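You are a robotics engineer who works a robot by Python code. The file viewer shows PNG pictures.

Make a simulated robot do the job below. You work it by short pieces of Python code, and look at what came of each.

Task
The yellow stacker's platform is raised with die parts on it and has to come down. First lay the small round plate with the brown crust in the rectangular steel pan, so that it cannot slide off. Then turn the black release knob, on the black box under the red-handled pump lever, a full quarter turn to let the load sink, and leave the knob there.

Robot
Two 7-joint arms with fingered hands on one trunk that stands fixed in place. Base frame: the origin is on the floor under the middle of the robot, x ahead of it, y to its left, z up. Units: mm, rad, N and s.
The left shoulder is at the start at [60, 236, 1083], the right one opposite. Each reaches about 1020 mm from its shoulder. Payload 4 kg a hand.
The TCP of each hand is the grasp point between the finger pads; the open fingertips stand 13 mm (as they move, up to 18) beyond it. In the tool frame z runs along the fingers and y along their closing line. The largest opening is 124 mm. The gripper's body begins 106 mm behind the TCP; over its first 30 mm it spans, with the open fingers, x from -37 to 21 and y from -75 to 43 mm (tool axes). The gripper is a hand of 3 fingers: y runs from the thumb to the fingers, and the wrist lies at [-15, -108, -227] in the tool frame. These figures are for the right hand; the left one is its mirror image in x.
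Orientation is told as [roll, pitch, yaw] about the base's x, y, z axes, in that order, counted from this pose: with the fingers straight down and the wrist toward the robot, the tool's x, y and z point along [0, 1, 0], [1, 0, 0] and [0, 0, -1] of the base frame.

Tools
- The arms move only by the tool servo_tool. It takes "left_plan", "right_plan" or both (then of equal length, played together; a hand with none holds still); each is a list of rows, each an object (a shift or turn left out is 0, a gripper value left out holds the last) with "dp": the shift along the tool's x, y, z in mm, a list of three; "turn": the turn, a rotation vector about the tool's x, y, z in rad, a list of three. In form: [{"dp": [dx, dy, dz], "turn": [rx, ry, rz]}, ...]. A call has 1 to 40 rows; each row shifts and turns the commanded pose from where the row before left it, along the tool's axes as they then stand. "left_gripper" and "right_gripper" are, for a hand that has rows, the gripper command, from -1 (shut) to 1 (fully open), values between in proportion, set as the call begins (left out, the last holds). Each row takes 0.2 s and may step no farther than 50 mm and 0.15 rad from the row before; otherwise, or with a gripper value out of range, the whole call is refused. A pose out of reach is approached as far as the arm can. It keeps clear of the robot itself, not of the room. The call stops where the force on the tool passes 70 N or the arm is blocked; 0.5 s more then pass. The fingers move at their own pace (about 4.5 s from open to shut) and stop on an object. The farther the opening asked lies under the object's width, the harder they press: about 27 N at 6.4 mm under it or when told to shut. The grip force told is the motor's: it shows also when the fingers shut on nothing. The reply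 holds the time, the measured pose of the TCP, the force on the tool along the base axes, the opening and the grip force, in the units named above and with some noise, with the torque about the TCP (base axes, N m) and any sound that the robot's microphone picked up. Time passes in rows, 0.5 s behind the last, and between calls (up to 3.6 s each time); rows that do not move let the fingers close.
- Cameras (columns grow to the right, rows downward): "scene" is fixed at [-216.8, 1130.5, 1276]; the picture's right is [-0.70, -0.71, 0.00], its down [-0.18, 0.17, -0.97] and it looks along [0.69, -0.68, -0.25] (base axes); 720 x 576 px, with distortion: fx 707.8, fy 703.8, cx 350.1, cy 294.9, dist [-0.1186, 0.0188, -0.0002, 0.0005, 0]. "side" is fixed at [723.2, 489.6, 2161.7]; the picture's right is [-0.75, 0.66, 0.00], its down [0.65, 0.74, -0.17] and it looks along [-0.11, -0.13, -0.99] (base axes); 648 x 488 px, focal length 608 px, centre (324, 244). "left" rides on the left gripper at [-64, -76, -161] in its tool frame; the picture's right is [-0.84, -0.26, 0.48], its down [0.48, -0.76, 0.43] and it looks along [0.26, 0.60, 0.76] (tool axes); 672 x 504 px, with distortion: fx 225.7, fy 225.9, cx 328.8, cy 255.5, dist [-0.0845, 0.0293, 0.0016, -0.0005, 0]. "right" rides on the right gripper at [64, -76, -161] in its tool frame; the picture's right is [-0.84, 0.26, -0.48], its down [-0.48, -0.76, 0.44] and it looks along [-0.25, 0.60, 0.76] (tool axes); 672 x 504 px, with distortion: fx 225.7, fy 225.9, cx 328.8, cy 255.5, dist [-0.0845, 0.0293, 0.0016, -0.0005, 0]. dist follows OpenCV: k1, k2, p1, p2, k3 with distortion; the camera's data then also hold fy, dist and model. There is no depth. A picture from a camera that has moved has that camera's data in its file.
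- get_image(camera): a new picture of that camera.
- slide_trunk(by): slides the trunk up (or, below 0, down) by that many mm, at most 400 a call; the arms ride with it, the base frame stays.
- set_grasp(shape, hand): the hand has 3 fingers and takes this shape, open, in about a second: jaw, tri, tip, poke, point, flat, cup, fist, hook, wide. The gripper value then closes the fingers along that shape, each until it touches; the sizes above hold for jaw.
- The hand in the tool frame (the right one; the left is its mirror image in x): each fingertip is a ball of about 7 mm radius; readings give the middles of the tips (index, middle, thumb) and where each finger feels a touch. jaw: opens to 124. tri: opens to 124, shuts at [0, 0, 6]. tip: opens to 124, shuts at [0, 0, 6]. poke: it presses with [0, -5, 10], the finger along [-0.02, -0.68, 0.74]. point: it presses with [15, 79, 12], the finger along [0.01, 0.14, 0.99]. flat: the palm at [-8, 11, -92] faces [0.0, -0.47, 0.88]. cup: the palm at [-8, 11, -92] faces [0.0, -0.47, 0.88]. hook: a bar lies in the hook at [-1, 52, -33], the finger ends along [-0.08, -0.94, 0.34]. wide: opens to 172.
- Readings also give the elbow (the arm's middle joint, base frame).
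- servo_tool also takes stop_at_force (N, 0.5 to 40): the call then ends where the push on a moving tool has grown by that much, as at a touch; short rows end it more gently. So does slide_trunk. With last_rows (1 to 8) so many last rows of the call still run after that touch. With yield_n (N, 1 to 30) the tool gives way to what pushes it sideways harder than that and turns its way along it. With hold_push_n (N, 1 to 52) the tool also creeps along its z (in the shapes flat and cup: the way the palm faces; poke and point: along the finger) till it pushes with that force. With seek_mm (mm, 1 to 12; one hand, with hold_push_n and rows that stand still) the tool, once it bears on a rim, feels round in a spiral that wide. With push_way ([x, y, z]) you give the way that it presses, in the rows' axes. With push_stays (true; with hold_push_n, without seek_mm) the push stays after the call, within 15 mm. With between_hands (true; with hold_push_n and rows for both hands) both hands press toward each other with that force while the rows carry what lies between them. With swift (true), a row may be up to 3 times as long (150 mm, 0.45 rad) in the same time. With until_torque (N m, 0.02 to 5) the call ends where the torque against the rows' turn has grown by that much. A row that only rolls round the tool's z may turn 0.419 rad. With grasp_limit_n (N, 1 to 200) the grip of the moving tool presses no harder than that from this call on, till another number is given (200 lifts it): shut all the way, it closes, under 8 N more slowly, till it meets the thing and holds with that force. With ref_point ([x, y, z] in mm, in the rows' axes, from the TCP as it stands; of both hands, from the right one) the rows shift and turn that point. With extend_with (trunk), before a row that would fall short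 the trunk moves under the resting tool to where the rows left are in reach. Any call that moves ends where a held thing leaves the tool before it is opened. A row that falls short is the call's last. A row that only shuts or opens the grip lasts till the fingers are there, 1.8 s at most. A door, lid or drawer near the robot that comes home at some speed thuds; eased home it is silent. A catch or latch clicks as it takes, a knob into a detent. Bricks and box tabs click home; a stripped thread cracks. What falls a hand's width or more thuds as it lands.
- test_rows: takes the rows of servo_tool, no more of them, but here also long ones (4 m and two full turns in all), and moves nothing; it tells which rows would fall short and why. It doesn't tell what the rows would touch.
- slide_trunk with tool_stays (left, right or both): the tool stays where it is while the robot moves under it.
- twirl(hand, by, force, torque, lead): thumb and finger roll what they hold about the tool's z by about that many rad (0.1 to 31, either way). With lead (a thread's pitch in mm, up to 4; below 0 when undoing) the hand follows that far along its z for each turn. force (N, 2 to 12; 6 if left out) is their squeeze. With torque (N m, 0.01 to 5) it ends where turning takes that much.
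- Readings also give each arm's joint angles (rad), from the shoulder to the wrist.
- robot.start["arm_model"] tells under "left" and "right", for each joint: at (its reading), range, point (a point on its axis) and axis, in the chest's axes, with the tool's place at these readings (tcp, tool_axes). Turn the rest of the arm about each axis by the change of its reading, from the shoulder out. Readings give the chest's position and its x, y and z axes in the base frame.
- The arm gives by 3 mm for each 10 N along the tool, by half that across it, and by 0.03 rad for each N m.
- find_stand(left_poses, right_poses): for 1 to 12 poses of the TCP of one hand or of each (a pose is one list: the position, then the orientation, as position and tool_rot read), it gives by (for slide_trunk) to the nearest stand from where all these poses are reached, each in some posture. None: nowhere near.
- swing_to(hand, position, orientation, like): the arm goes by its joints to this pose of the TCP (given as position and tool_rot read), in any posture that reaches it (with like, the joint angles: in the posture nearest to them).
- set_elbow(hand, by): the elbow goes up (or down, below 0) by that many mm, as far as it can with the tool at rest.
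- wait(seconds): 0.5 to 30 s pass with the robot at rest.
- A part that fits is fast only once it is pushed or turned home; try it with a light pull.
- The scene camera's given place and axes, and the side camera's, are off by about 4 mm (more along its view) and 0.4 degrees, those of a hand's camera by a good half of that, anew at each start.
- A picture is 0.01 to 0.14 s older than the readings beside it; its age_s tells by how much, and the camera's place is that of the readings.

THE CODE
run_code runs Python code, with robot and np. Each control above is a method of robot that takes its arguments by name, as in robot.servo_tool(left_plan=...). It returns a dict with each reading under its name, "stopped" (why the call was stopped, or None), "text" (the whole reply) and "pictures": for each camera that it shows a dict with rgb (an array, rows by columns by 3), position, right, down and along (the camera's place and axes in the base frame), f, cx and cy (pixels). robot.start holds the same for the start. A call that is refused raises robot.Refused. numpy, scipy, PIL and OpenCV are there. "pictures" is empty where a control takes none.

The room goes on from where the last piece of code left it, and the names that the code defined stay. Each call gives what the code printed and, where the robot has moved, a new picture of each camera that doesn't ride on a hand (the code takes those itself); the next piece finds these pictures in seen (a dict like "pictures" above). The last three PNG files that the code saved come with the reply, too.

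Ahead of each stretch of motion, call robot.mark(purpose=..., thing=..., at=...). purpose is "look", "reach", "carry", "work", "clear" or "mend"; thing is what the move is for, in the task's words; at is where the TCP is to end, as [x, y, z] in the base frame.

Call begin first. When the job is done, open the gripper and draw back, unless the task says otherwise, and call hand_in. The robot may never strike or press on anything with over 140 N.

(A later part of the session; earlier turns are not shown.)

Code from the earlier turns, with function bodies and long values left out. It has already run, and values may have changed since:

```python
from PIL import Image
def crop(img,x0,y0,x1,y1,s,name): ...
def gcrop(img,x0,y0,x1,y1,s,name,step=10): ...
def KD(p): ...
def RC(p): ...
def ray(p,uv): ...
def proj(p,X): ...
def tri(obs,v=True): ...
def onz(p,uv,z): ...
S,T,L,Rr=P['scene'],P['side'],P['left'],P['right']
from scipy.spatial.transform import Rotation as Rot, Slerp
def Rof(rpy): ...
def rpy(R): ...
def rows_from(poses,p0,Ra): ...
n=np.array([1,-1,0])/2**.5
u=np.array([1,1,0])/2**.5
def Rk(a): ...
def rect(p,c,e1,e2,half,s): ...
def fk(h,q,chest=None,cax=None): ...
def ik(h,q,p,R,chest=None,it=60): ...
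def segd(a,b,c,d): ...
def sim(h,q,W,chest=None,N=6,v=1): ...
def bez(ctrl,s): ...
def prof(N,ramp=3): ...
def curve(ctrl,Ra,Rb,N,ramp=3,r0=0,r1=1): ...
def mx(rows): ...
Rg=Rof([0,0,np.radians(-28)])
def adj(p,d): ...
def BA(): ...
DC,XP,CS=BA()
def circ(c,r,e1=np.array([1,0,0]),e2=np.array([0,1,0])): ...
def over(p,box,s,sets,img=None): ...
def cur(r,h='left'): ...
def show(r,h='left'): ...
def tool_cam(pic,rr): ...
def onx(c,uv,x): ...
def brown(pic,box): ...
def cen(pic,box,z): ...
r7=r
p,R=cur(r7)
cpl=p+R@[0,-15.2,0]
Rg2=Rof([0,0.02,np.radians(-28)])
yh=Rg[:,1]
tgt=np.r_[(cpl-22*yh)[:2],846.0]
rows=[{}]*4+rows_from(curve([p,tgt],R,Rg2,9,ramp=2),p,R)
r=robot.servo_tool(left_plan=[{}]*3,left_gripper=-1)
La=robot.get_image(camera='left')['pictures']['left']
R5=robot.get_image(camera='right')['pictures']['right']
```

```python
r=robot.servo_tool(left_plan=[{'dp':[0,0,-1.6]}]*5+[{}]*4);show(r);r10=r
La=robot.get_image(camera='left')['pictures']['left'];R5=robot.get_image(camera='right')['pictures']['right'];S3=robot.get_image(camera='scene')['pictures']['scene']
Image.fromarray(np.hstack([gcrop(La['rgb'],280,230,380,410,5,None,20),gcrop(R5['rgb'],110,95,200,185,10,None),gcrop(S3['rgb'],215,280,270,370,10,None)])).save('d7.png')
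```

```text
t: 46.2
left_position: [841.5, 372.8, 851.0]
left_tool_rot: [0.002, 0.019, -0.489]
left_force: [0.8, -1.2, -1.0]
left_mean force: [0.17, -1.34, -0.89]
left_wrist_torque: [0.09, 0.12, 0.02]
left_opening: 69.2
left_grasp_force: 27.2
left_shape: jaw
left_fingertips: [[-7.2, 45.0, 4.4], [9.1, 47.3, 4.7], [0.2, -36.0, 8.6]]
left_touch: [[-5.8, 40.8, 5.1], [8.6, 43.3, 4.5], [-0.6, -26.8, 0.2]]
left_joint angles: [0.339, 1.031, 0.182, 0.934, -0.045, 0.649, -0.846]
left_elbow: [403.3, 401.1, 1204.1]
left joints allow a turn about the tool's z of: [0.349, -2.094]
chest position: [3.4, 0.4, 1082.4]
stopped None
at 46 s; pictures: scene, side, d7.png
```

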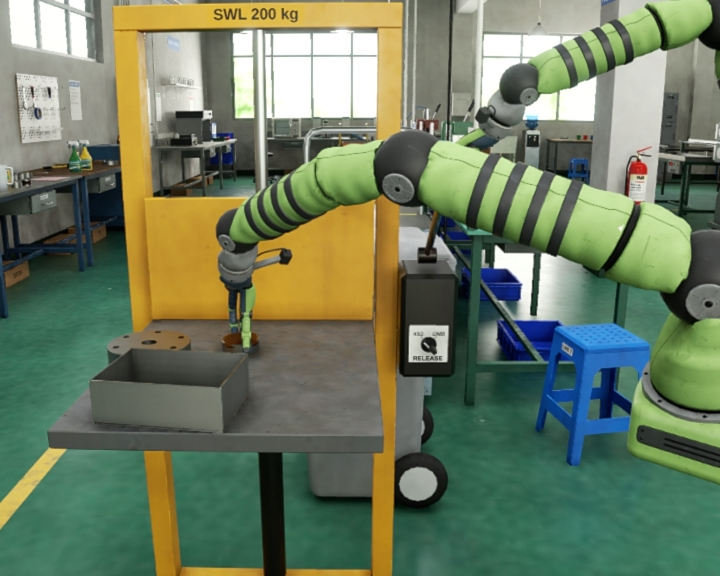

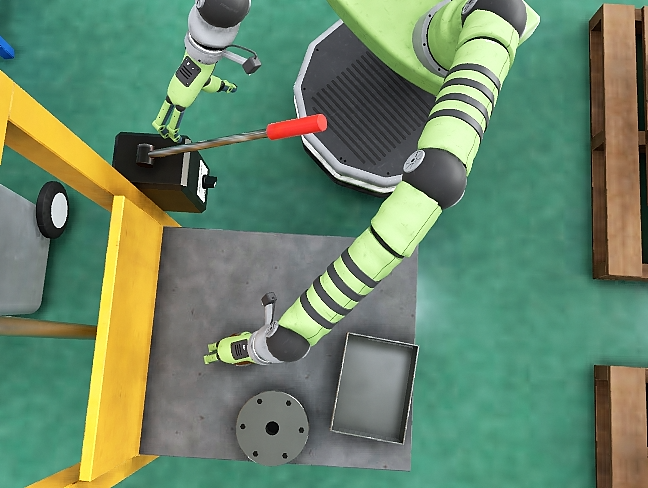

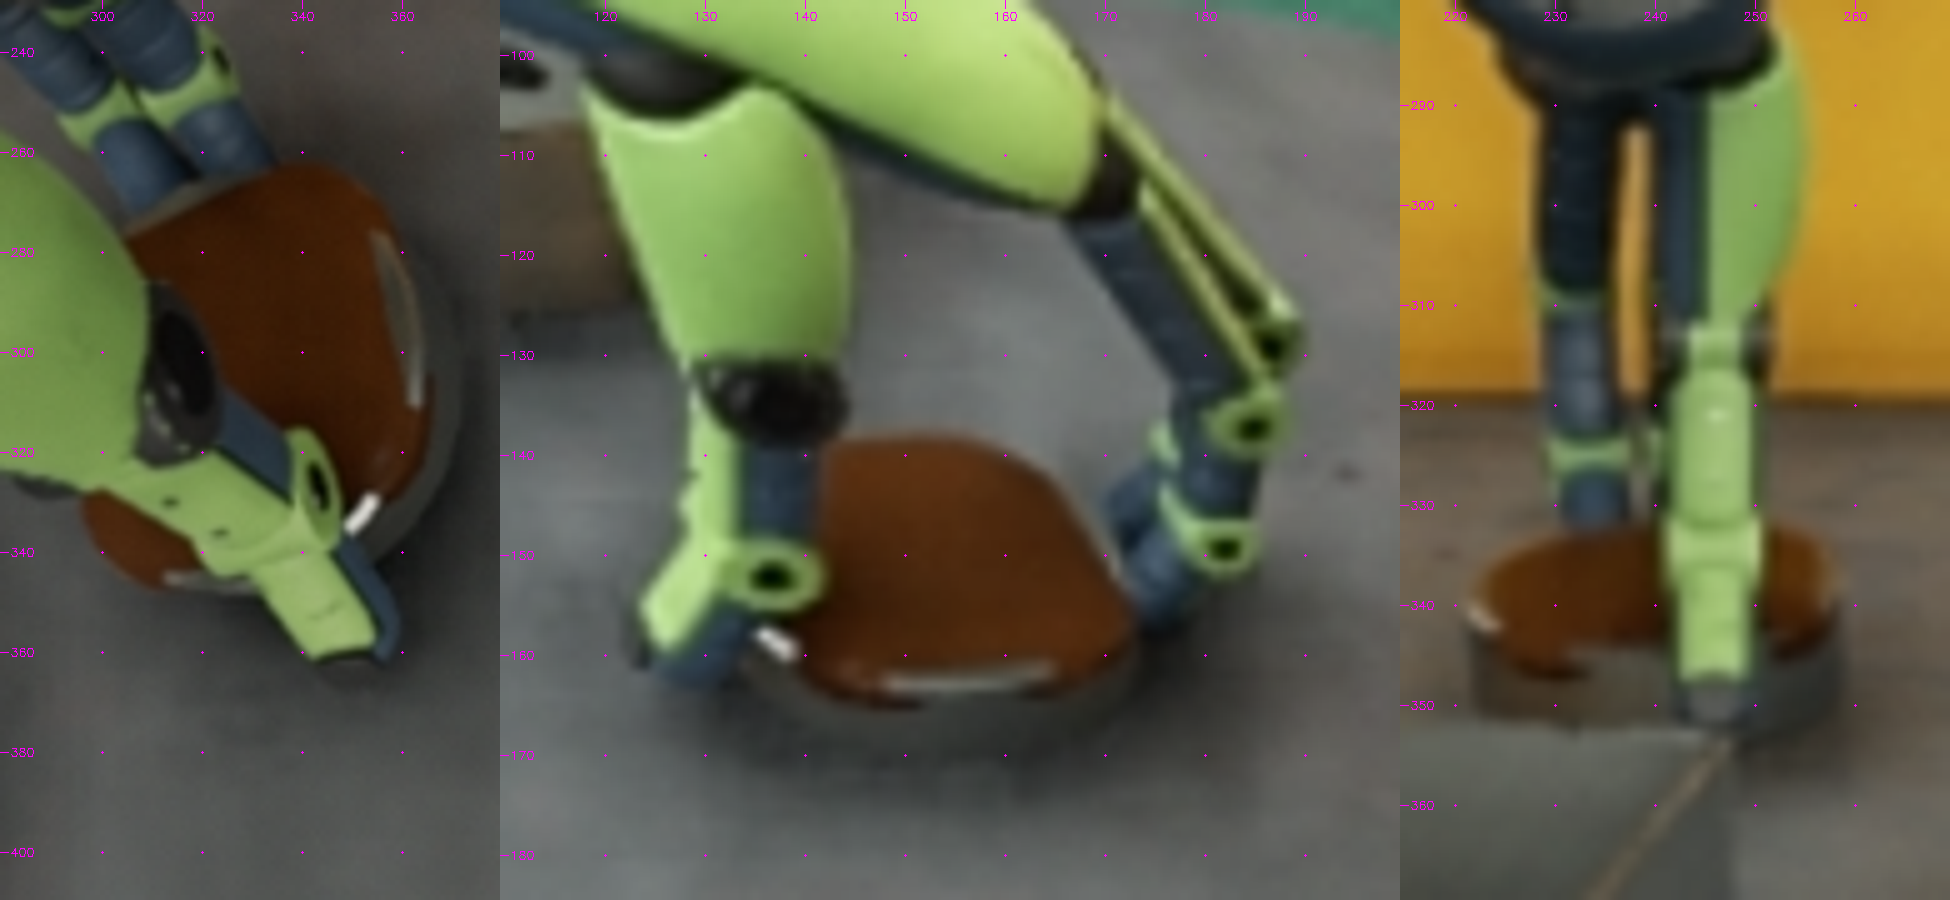

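```python
p,R=cur(r10)
cpl=p+R@[0.7,8,0];print(cpl)
robot.mark(purpose='mend',thing='small round plate with the brown crust',at=[float(cpl[0]),float(cpl[1]),880])
r=robot.servo_tool(left_plan=[{'dp':[0,0,2]}]*2)
p,R=cur(r)
rows=[{'dp':[0,0,-.2]}]*5+rows_from(curve([p+[0,0,1],p+[0,0,25],[cpl[0],cpl[1],882]],R,Rg,5,ramp=2),p+[0,0,1],R)
r=robot.servo_tool(left_plan=rows,left_gripper=1);show(r)
r=robot.set_grasp(shape='tip',hand='left');show(r)
Lb=robot.get_image(camera='left')['pictures']['left']
r=robot.servo_tool(left_plan=[{}],left_gripper=0.36);show(r);r11=r
La=robot.get_image(camera='left')['pictures']['left'];R5=robot.get_image(camera='right')['pictures']['right']
Image.fromarray(np.hstack([gcrop(Lb['rgb'],280,230,400,410,5,None,20),gcrop(La['rgb'],280,230,400,410,5,None,20),gcrop(R5['rgb'],100,85,200,185,9,None)])).save('d8.png')
```

```text
[848.89  369.661 850.849]
t: 51.8
left_position: [847.9, 370.0, 880.8]
left_tool_rot: [0.003, -0.004, -0.495]
left_force: [-0.6, -0.2, 0.3]
left_wrist_torque: [-0.02, -0.02, -0.02]
left_opening: 116.4
left_grasp_force: 0.0
left_shape: jaw
left_fingertips: [[-8.0, 67.9, 4.0], [8.6, 68.3, 4.0], [-0.2, -69.8, 2.5]]
left_joint angles: [0.33, 1.011, 0.194, 0.911, -0.042, 0.679, -0.846]
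left_elbow: [399.9, 397.5, 1212.7]
left joints allow a turn about the tool's z of: [0.349, -1.92]
chest position: [3.3, 0.5, 1082.4]
stopped None
t: 52.9
left_position: [847.9, 370.0, 880.8]
left_tool_rot: [0.003, -0.004, -0.495]
left_force: [0.5, 0.3, -0.6]
left_wrist_torque: [0.02, -0.01, 0.01]
left_opening: 119.3
left_grasp_force: 0.0
left_shape: tip
left_fingertips: [[0.4, 68.9, 3.5], [9.3, -7.9, -50.5], [-0.1, -70.0, 2.5]]
left_joint angles: [0.33, 1.011, 0.194, 0.911, -0.042, 0.679, -0.845]
left_elbow: [399.9, 397.5, 1212.7]
chest position: [3.3, 0.5, 1082.4]
stopped None
t: 54.4
left_position: [847.9, 369.9, 880.8]
left_tool_rot: [0.003, -0.004, -0.495]
left_force: [-0.2, -0.1, 0.0]
left_mean force: [0.21, 0.15, -0.1]
left_wrist_torque: [-0.01, -0.01, 0.0]
left_opening: 85.0
left_grasp_force: 0.0
left_shape: tip
left_fingertips: [[0.1, 49.5, 5.5], [9.0, -8.3, -58.5], [0.1, -48.5, 5.4]]
left_joint angles: [0.33, 1.011, 0.194, 0.911, -0.042, 0.679, -0.846]
left_elbow: [399.9, 397.5, 1212.7]
left joints allow a turn about the tool's z of: [0.349, -1.92]
chest position: [3.3, 0.5, 1082.4]
stopped None
at 54 s; pictures: scene, side
```

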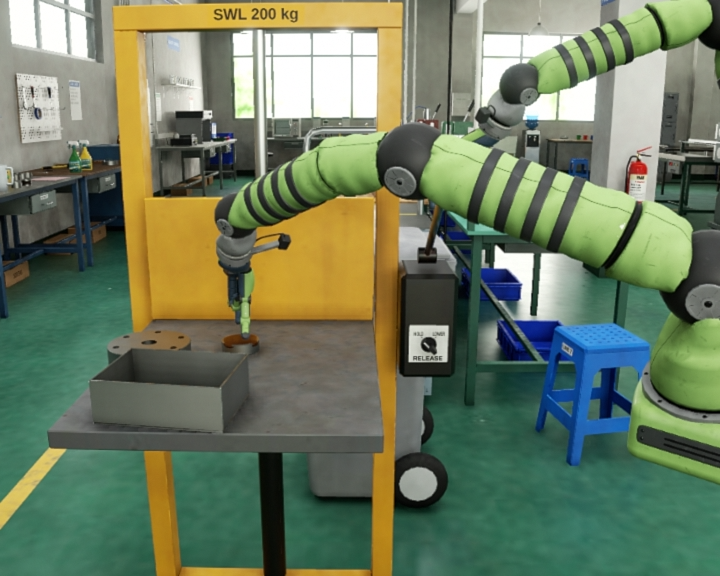

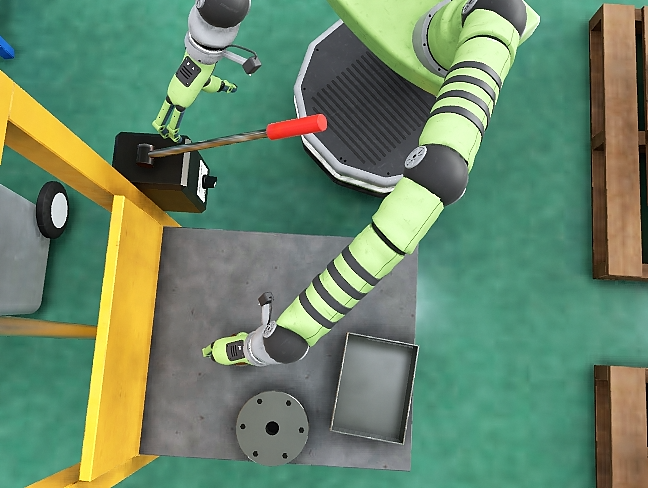

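View /workdir/runs/start0/d8.png

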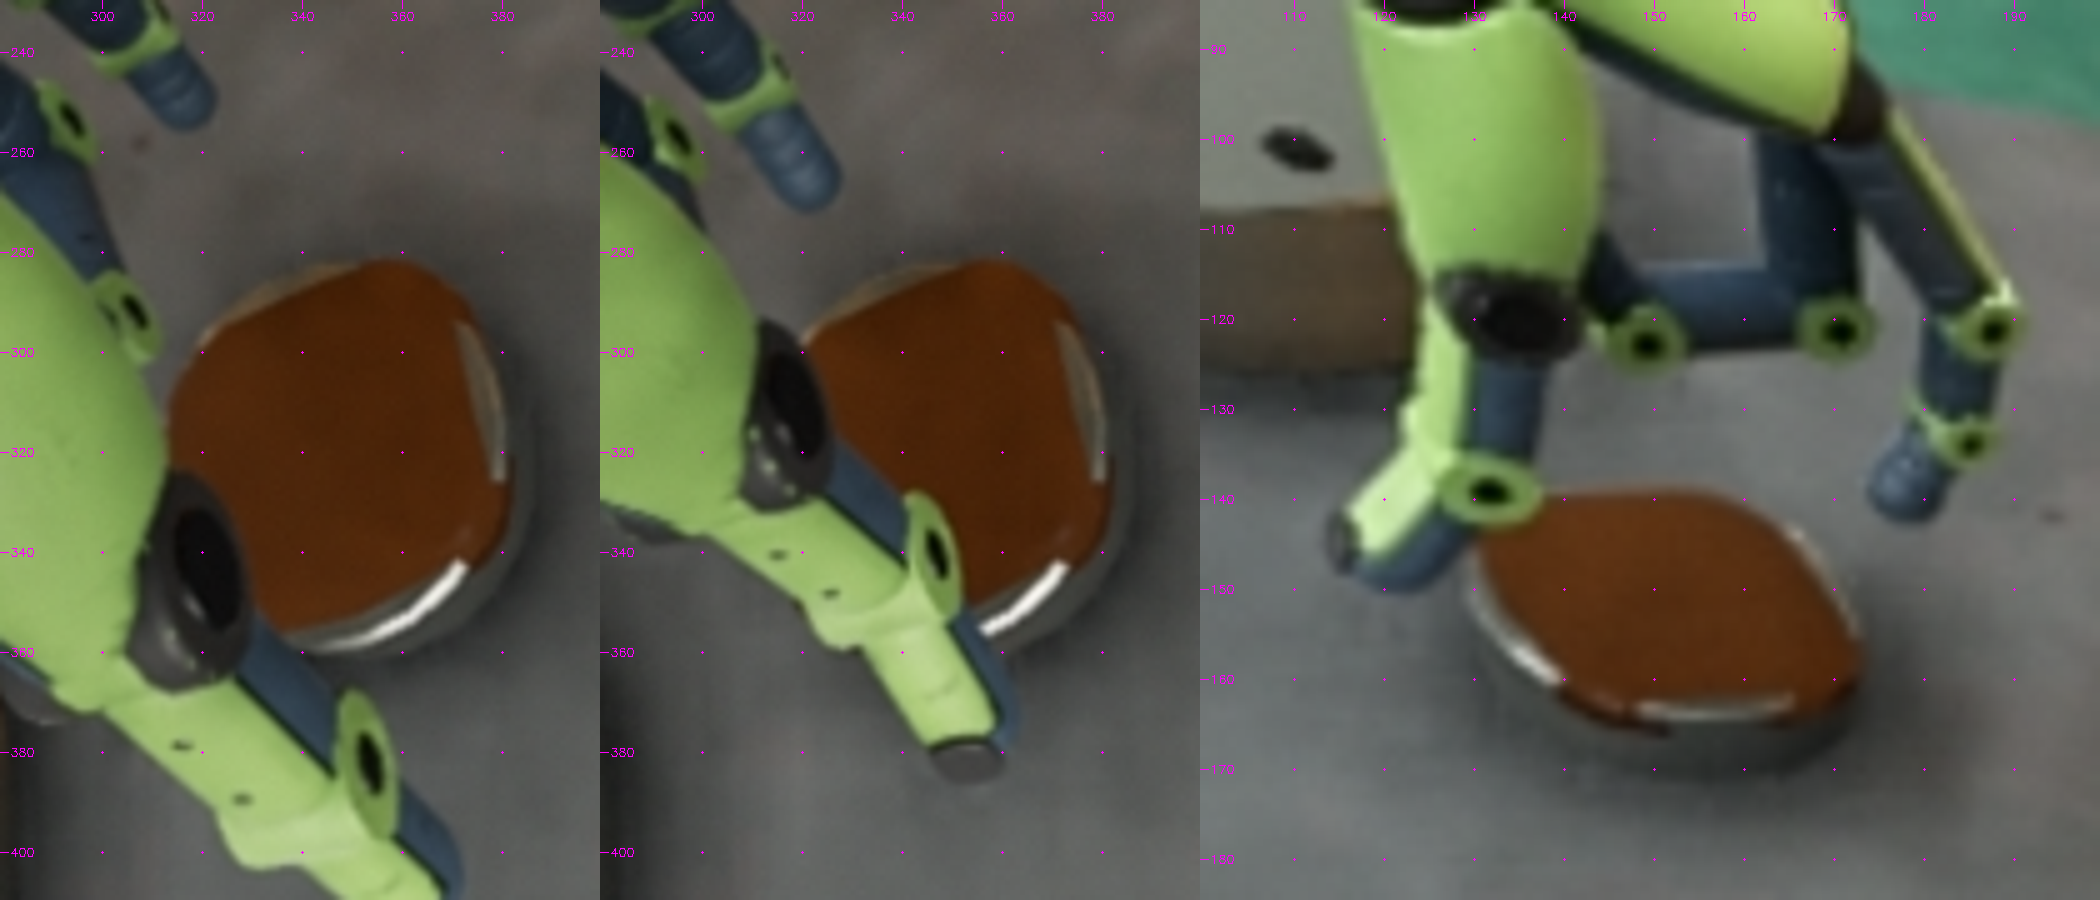

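```python
r=robot.set_grasp(shape='wide',hand='left');show(r)
Lb=robot.get_image(camera='left')['pictures']['left']
r=robot.servo_tool(left_plan=[{}]*2,left_gripper=0.02);show(r);r12=r
La=robot.get_image(camera='left')['pictures']['left'];R5=robot.get_image(camera='right')['pictures']['right']
Image.fromarray(np.hstack([gcrop(Lb['rgb'],270,230,420,455,4,None,20),gcrop(La['rgb'],280,230,400,410,5,None,20),gcrop(R5['rgb'],100,85,200,185,9,None)])).save('d9.png')
```

```text
t: 55.3
left_position: [848.0, 369.9, 880.8]
left_tool_rot: [0.003, -0.004, -0.495]
left_force: [0.2, -0.3, -0.8]
left_wrist_torque: [0.02, 0.02, 0.03]
left_opening: 169.9
left_grasp_force: 0.1
left_shape: wide
left_fingertips: [[-7.5, 92.5, -12.1], [8.7, 84.8, -8.6], [0.5, -92.2, -15.0]]
left_joint angles: [0.33, 1.011, 0.194, 0.911, -0.042, 0.679, -0.846]
left_elbow: [399.9, 397.5, 1212.7]
chest position: [3.3, 0.5, 1082.4]
stopped None
t: 57.7
left_position: [847.9, 370.0, 880.7]
left_tool_rot: [0.003, -0.004, -0.495]
left_force: [-0.8, 0.2, 0.1]
left_mean force: [-0.03, 0.07, -0.04]
left_wrist_torque: [0.01, -0.01, -0.01]
left_opening: 88.9
left_grasp_force: 0.0
left_shape: wide
left_fingertips: [[-8.0, 50.9, 4.7], [8.9, 50.6, 5.6], [0.2, -52.8, 4.2]]
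left_joint angles: [0.33, 1.011, 0.194, 0.911, -0.042, 0.679, -0.846]
left_elbow: [399.9, 397.5, 1212.7]
left joints allow a turn about the tool's z of: [0.349, -1.92]
chest position: [3.3, 0.5, 1082.4]
stopped None
at 58 s; pictures: scene, side
```

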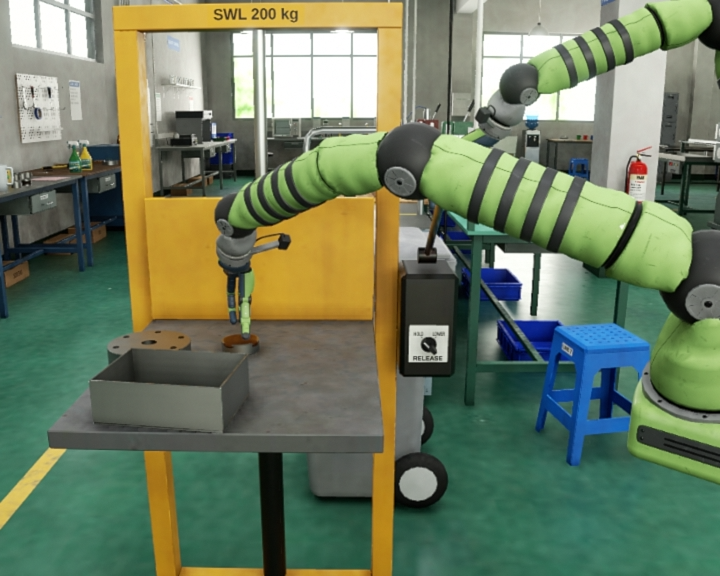

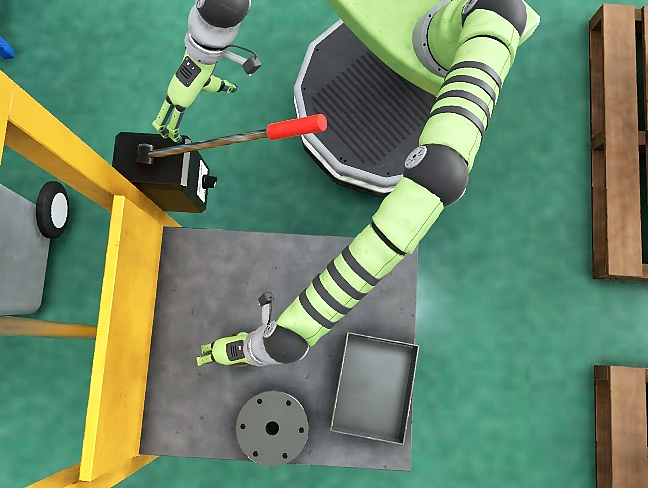

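View /workdir/runs/start0/d9.png

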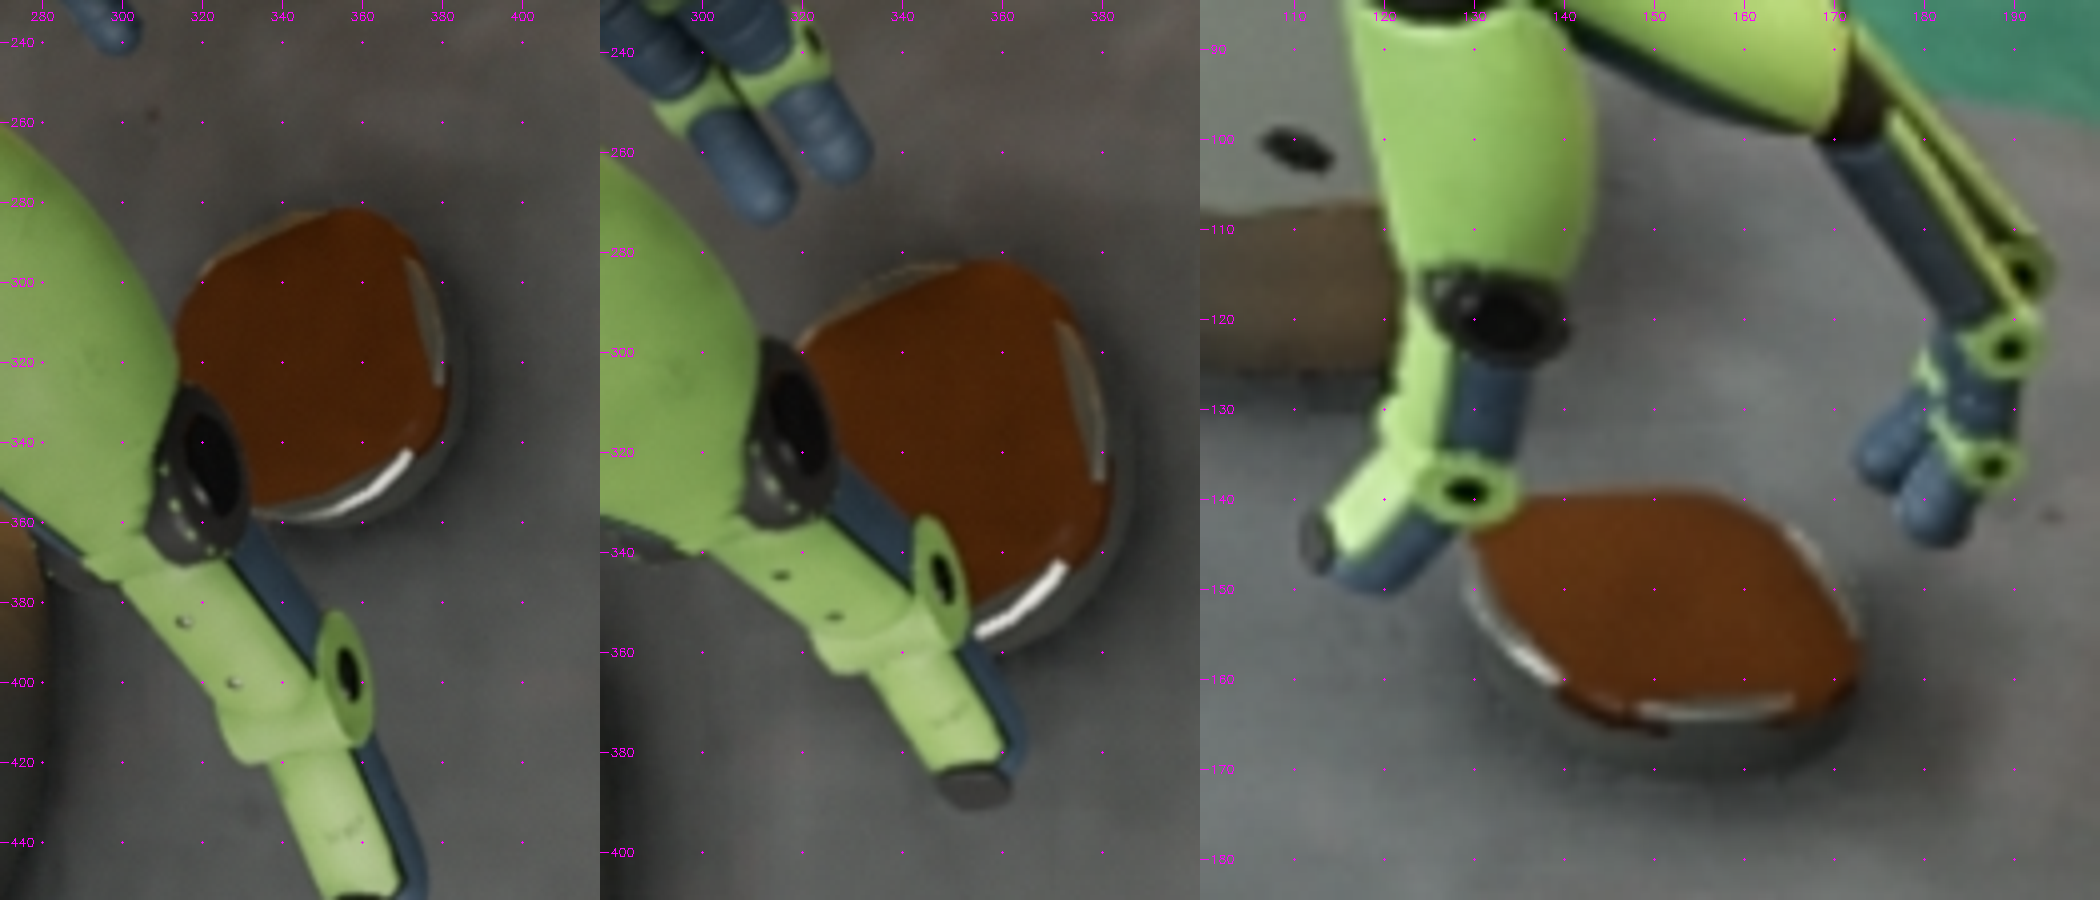

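```python
p,R=cur(r12);La_=adj(La,DC['left']);R5_=adj(R5,DC['right']);Lb_=adj(Lb,DC['left'])
for a,b in(((129,139),(348,345.5)),((133,120),(319.5,314)),((187.5,136.3),(322.5,237))):
    print(R.T@(tri([(R5_,a),(La_,b)])-p))
print(cen(Lb_,(300,270,395,370),852))
def nu(X): return np.array([X@n,X@u,X[2]])
for uv in [(417.5,250),(416.3,290),(415,325),(410.5,460)]: print('front',nu(onz(CS['T'],uv,831.5)))
for uv in [(230,432.6),(275,433.2),(60,430.6)]: print('frontS',nu(onz(CS['S'],uv,831.5)))
for i in range(4):print(nu(XP[f'pan{i}']))
a=gcrop(T['rgb'],385,230,445,340,8,None);b=gcrop(S['rgb'],290,380,400,490,8,None)
Image.fromarray(np.hstack([a,b])).save('e1.png')
Image.fromarray(La['rgb']).resize((1344,1008),Image.BICUBIC).save('e2.png')
```

```text
[813.  379.5 896.6] [[-0.6, 0.1], [-0.5, -1.3]]
[ -8.19  -35.105 -16.048]
[820.4 370.4 936.4] [[-0.4, 0.3], [-0.8, -1.2]]
[-12.558 -24.147 -55.848]
[896.7 327.  894.8] [[-0.1, 0.1], [-0.2, -0.2]]
[-14.575  63.406 -13.862]
(((849.8634033203125, 372.9615478515625), 37.045169830322266), ((850.082275390625, 372.0606384277344), (65.11721801757812, 61.78851318359375), 58.9517707824707))
front [-27.317 625.387 831.5  ]
front [-27.984 714.403 831.5  ]
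front [-28.013 790.69  831.5  ]
front [ -29.196 1071.364  831.5  ]
frontS [-27.184 823.322 831.5  ]
frontS [-27.669 758.726 831.5  ]
frontS [ -30.353 1072.67   831.5  ]
[120.262 817.981 901.122]
[-25.464 834.582 901.829]
[  -2.989 1029.894  901.3  ]
[ 143.03  1013.423  900.946]
at 58 s; pictures: e1.png, e2.png
```

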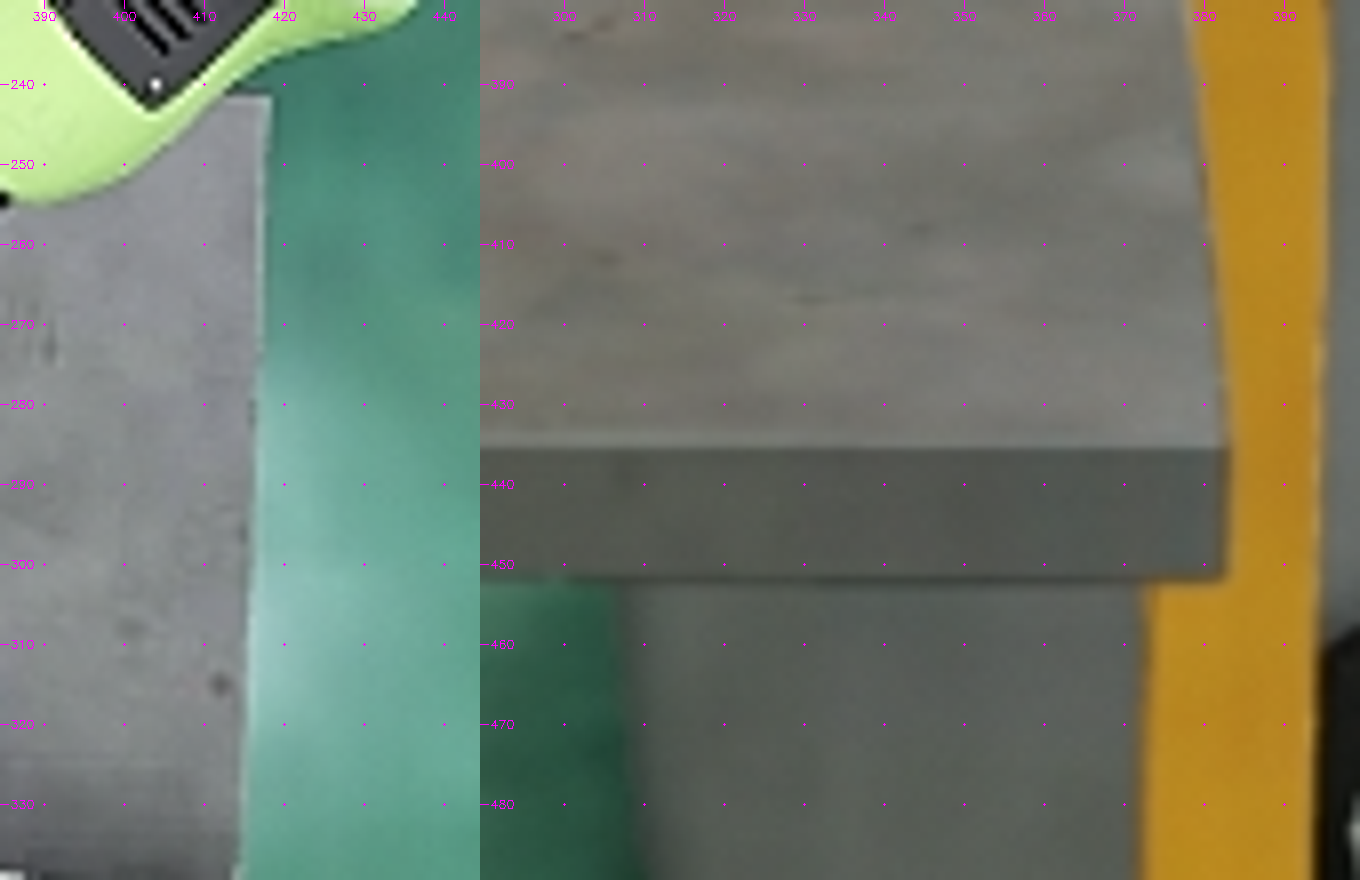

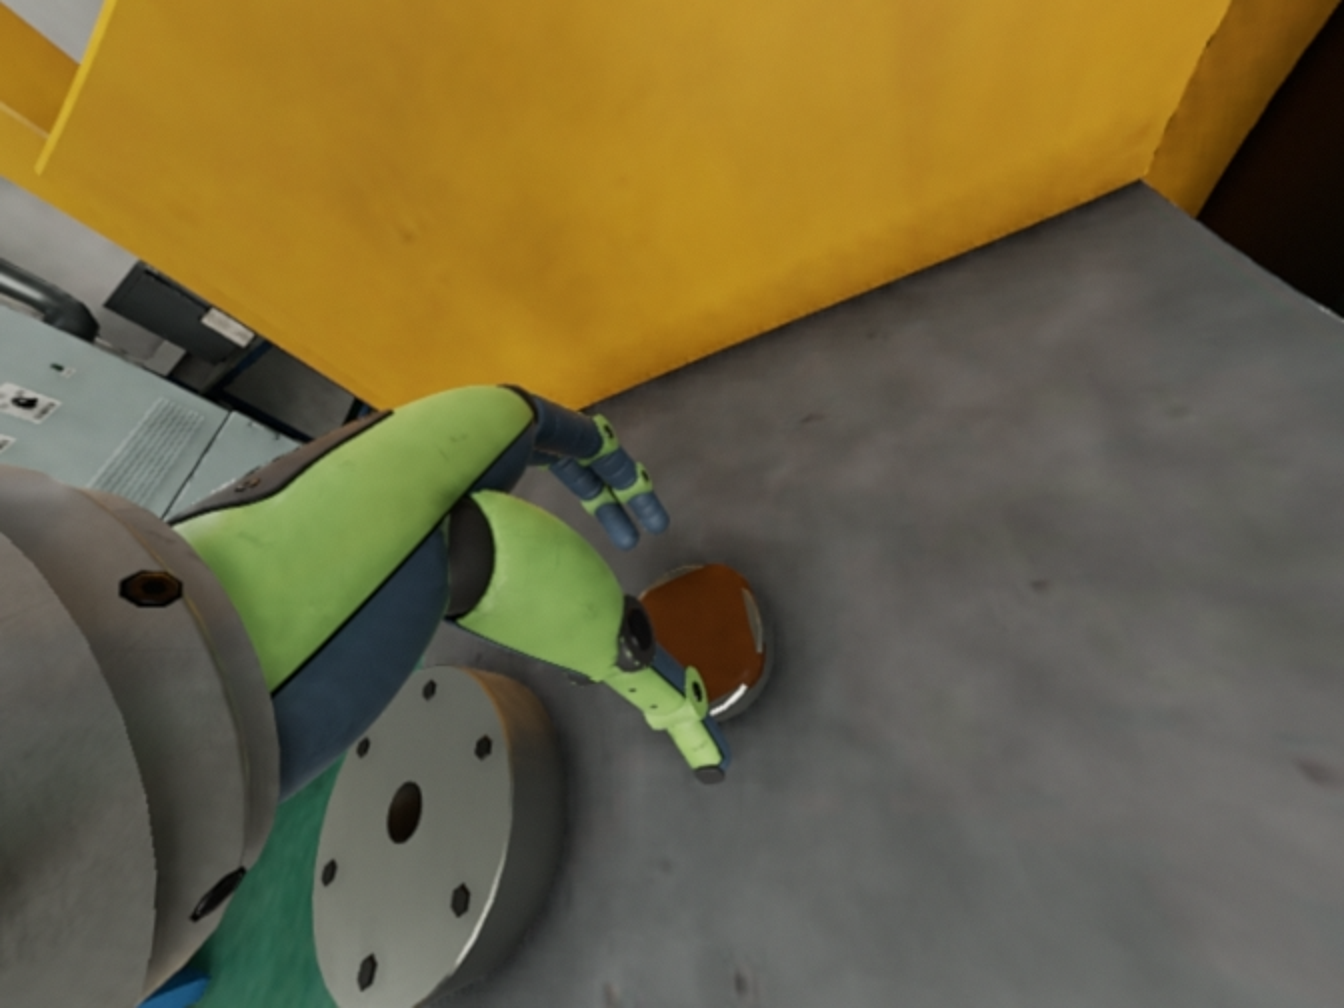

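```python
def xy(a,b,z): return a*n+b*u+np.array([0,0,z])
cpl=np.array([849.9,373.4,848]);p,R=cur(r12)
Re=Rof([0,0,np.radians(-38)])
end=xy(-3,705,848)-2*Re[:,1]
robot.mark(purpose='mend',thing='small round plate with the brown crust',at=end.tolist())
r=robot.servo_tool(left_plan=rows_from(curve([p,cpl-3*yh+[0,0,20],cpl-3*yh],R,Rg,4,ramp=2),p,R));show(r)
r=robot.servo_tool(left_plan=[{}],left_gripper=-1,grasp_limit_n=10);show(r)
p,R=cur(r)
if r['left_grasp_force']>6 and len(r.get('left_touch',[]))==3:
    C=curve([p,xy(150,745,p[2]),np.r_[end[:2],p[2]]],R,Re,17,ramp=4)
    rows=rows_from(C,p,R);t=robot.test_rows(left_plan=rows)['text'];print(t,mx(rows))
    if t.startswith('every'):
        r=robot.servo_tool(left_plan=rows);show(r)
r13=r
La=robot.get_image(camera='left')['pictures']['left'];S3=robot.get_image(camera='scene')['pictures']['scene']
Image.fromarray(np.hstack([gcrop(La['rgb'],260,230,420,410,5,None,20),gcrop(S3['rgb'],255,350,365,462,8,None)[:896].repeat(1,0)[list(range(896))+[895]*4]])).save('e3.png')
```

```text
t: 59.0
left_position: [848.6, 375.1, 848.0]
left_tool_rot: [0.0, -0.002, -0.484]
left_force: [0.9, 0.0, -0.2]
left_wrist_torque: [-0.02, 0.01, 0.02]
left_opening: 88.7
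left_grasp_force: 0.1
left_shape: wide
left_fingertips: [[-8.0, 50.9, 4.7], [8.9, 50.6, 5.6], [-0.1, -52.6, 3.8]]
left_joint angles: [0.351, 1.056, 0.199, 0.899, -0.038, 0.648, -0.866]
left_elbow: [406.6, 400.7, 1196.0]
left joints allow a turn about the tool's z of: [0.349, -1.92]
chest position: [3.3, 0.5, 1082.4]
stopped None
t: 60.3
left_position: [848.7, 374.7, 848.2]
left_tool_rot: [0.0, 0.0, -0.484]
left_force: [-1.8, -1.7, 1.5]
left_mean force: [-0.22, -0.03, 0.49]
left_wrist_torque: [0.03, 0.07, -0.01]
left_opening: 72.3
left_grasp_force: 10.0
left_shape: wide
left_fingertips: [[-8.2, 42.1, 4.3], [9.1, 42.6, 5.2], [0.0, -45.5, 5.1]]
left_touch: [[-5.6, 37.4, 4.6], [7.9, 36.9, 4.4], [-0.8, -32.6, -3.8]]
left_joint angles: [0.351, 1.054, 0.197, 0.902, -0.038, 0.648, -0.864]
left_elbow: [406.6, 400.7, 1196.0]
left joints allow a turn about the tool's z of: [0.349, -1.92]
chest position: [3.1, 0.4, 1082.4]
stopped None
every row is in reach
left fingertips at the last pose, as now bent (base frame): [[523.0, 469.0, 842.0], [534.0, 483.0, 842.0], [460.0, 529.0, 842.0]] (np.float64(28.180256893381298), np.float64(0.013375008638645281))
t: 64.2
left_position: [494.4, 500.7, 848.9]
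left_tool_rot: [0.002, 0.001, -0.662]
left_force: [1.6, -1.3, 4.2]
left_wrist_torque: [0.07, 0.1, 0.02]
left_opening: 73.3
left_grasp_force: 10.2
left_shape: wide
left_fingertips: [[-8.2, 42.1, 4.3], [9.1, 42.6, 5.2], [-0.4, -43.5, 5.8]]
left_touch: [[-5.6, 38.1, 4.9], [7.7, 36.8, 4.5], [-0.8, -32.2, -3.2]]
left_joint angles: [1.314, 0.508, 0.724, 1.958, 0.105, 0.449, -1.552]
left_elbow: [142.2, 543.8, 1323.8]
left joints allow a turn about the tool's z of: [2.793, -6.283]
chest position: [1.4, 0.4, 1081.9]
stopped None
at 64 s; pictures: scene, side, e3.png
```

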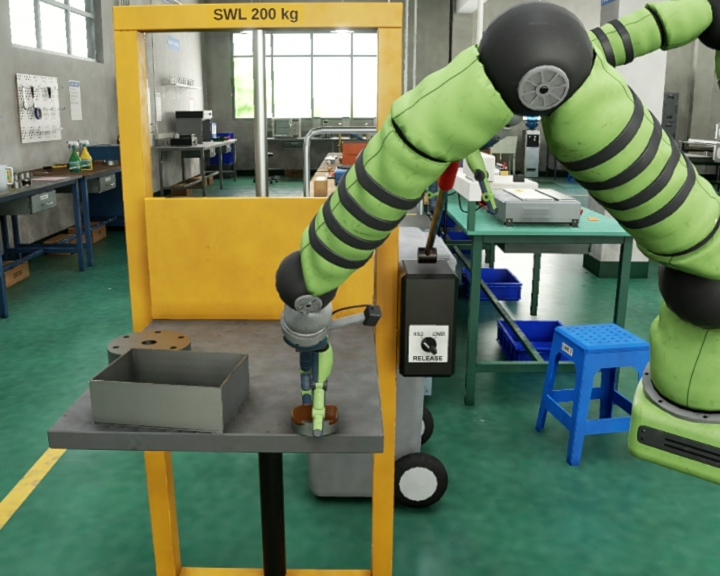

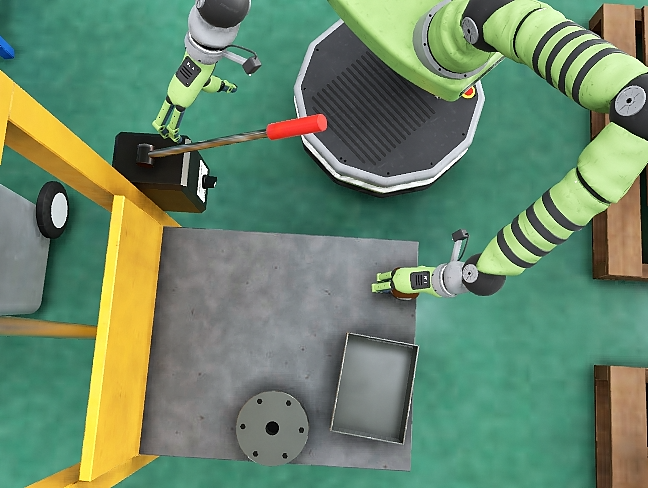

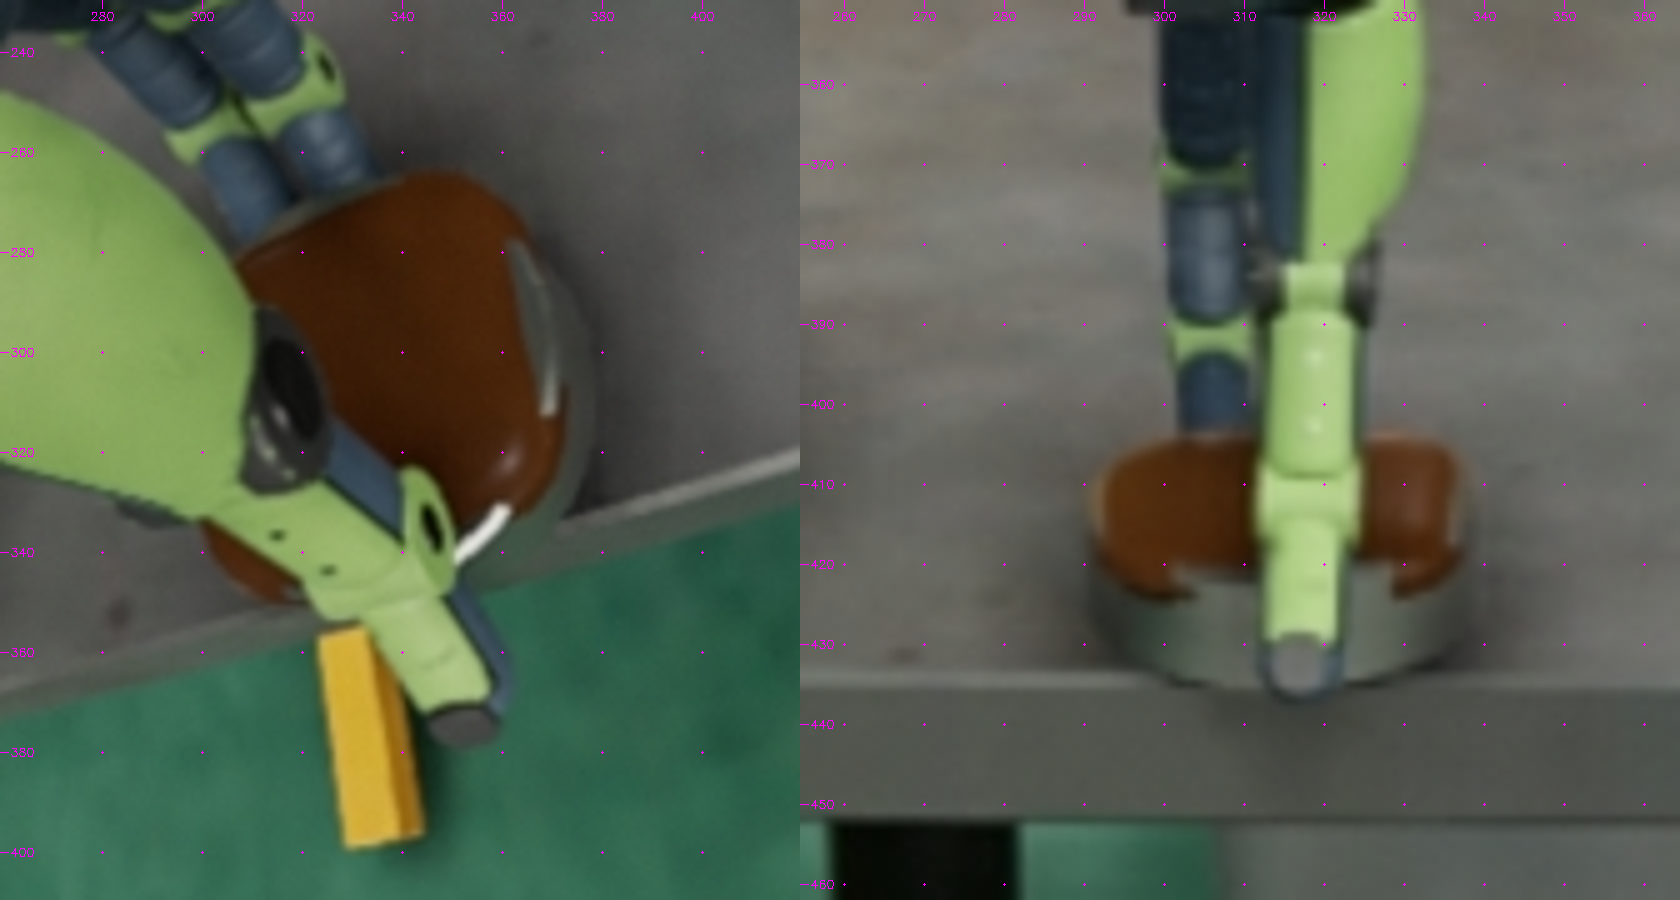

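```python
p,R=cur(r13)
cpl=p+R@[0.2,2.8,0];print(cpl,nu(cpl))
ye=Re[:,1]
Rt=Re@Rot.from_rotvec([-0.2,0,0]).as_matrix()
tgt=np.r_[(cpl-8.3*ye)[:2],836.8]
rows=[{}]+rows_from(curve([p,tgt],R,Rt,6,ramp=2),p,R)
r=robot.servo_tool(left_plan=rows,left_gripper=0.05);show(r)
p,R=cur(r);print('plate in tool',R.T@(np.r_[cpl[:2],842]-p),[(p+R@f).round(1) for f in r['left_fingertips']])
if np.linalg.norm(p-tgt)<3 and not r.get('left_touch'):
    r=robot.servo_tool(left_plan=[{}]*2,left_gripper=-1,grasp_limit_n=200);show(r)
r14=r
La=robot.get_image(camera='left')['pictures']['left'];S3=robot.get_image(camera='scene')['pictures']['scene']
Image.fromarray(np.hstack([gcrop(La['rgb'],260,230,420,406,5,None,20),gcrop(S3['rgb'],255,350,365,460,8,None)])).save('e4.png')
```

```text
[496.731 499.137 848.898] [ -1.701 704.185 848.898]
t: 66.9
left_position: [491.1, 504.7, 835.8]
left_tool_rot: [-0.006, -0.2, -0.665]
left_force: [0.0, 0.3, -0.8]
left_wrist_torque: [-0.02, 0.0, -0.02]
left_opening: 90.9
left_grasp_force: 0.0
left_shape: wide
left_fingertips: [[-7.8, 52.8, 5.6], [8.8, 52.1, 5.6], [0.3, -52.4, 4.1]]
left_joint angles: [1.576, 0.665, 0.942, 1.96, 0.204, 0.466, -1.782]
left_elbow: [91.2, 585.9, 1275.2]
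left joints allow a turn about the tool's z of: [2.793, -6.283]
chest position: [1.2, 0.9, 1081.9]
stopped None
plate in tool [-0.93   8.939 -4.508] [array([527.9, 465.9, 840.8]), array([537.6, 479.4, 840.6]), array([451.5, 536.1, 821.4])]
t: 68.5
left_position: [491.5, 504.4, 835.6]
left_tool_rot: [-0.006, -0.207, -0.667]
left_force: [-1.3, 0.0, 0.0]
left_mean force: [-0.47, -0.27, 0.05]
left_wrist_torque: [-0.11, -0.19, -0.06]
left_opening: 86.6
left_grasp_force: 26.9
left_shape: wide
left_fingertips: [[-8.3, 46.6, 4.7], [9.5, 48.6, 4.4], [0.5, -39.9, 7.5]]
left_touch: [[-7.0, 44.8, 3.9], [8.4, 42.9, 4.3], [-0.5, -22.0, -17.4]]
left_joint angles: [1.58, 0.67, 0.946, 1.958, 0.204, 0.468, -1.787]
left_elbow: [88.6, 585.4, 1272.0]
left joints allow a turn about the tool's z of: [2.793, -6.283]
chest position: [1.1, 0.9, 1081.9]
stopped None
at 68 s; pictures: scene, side, e4.png
```

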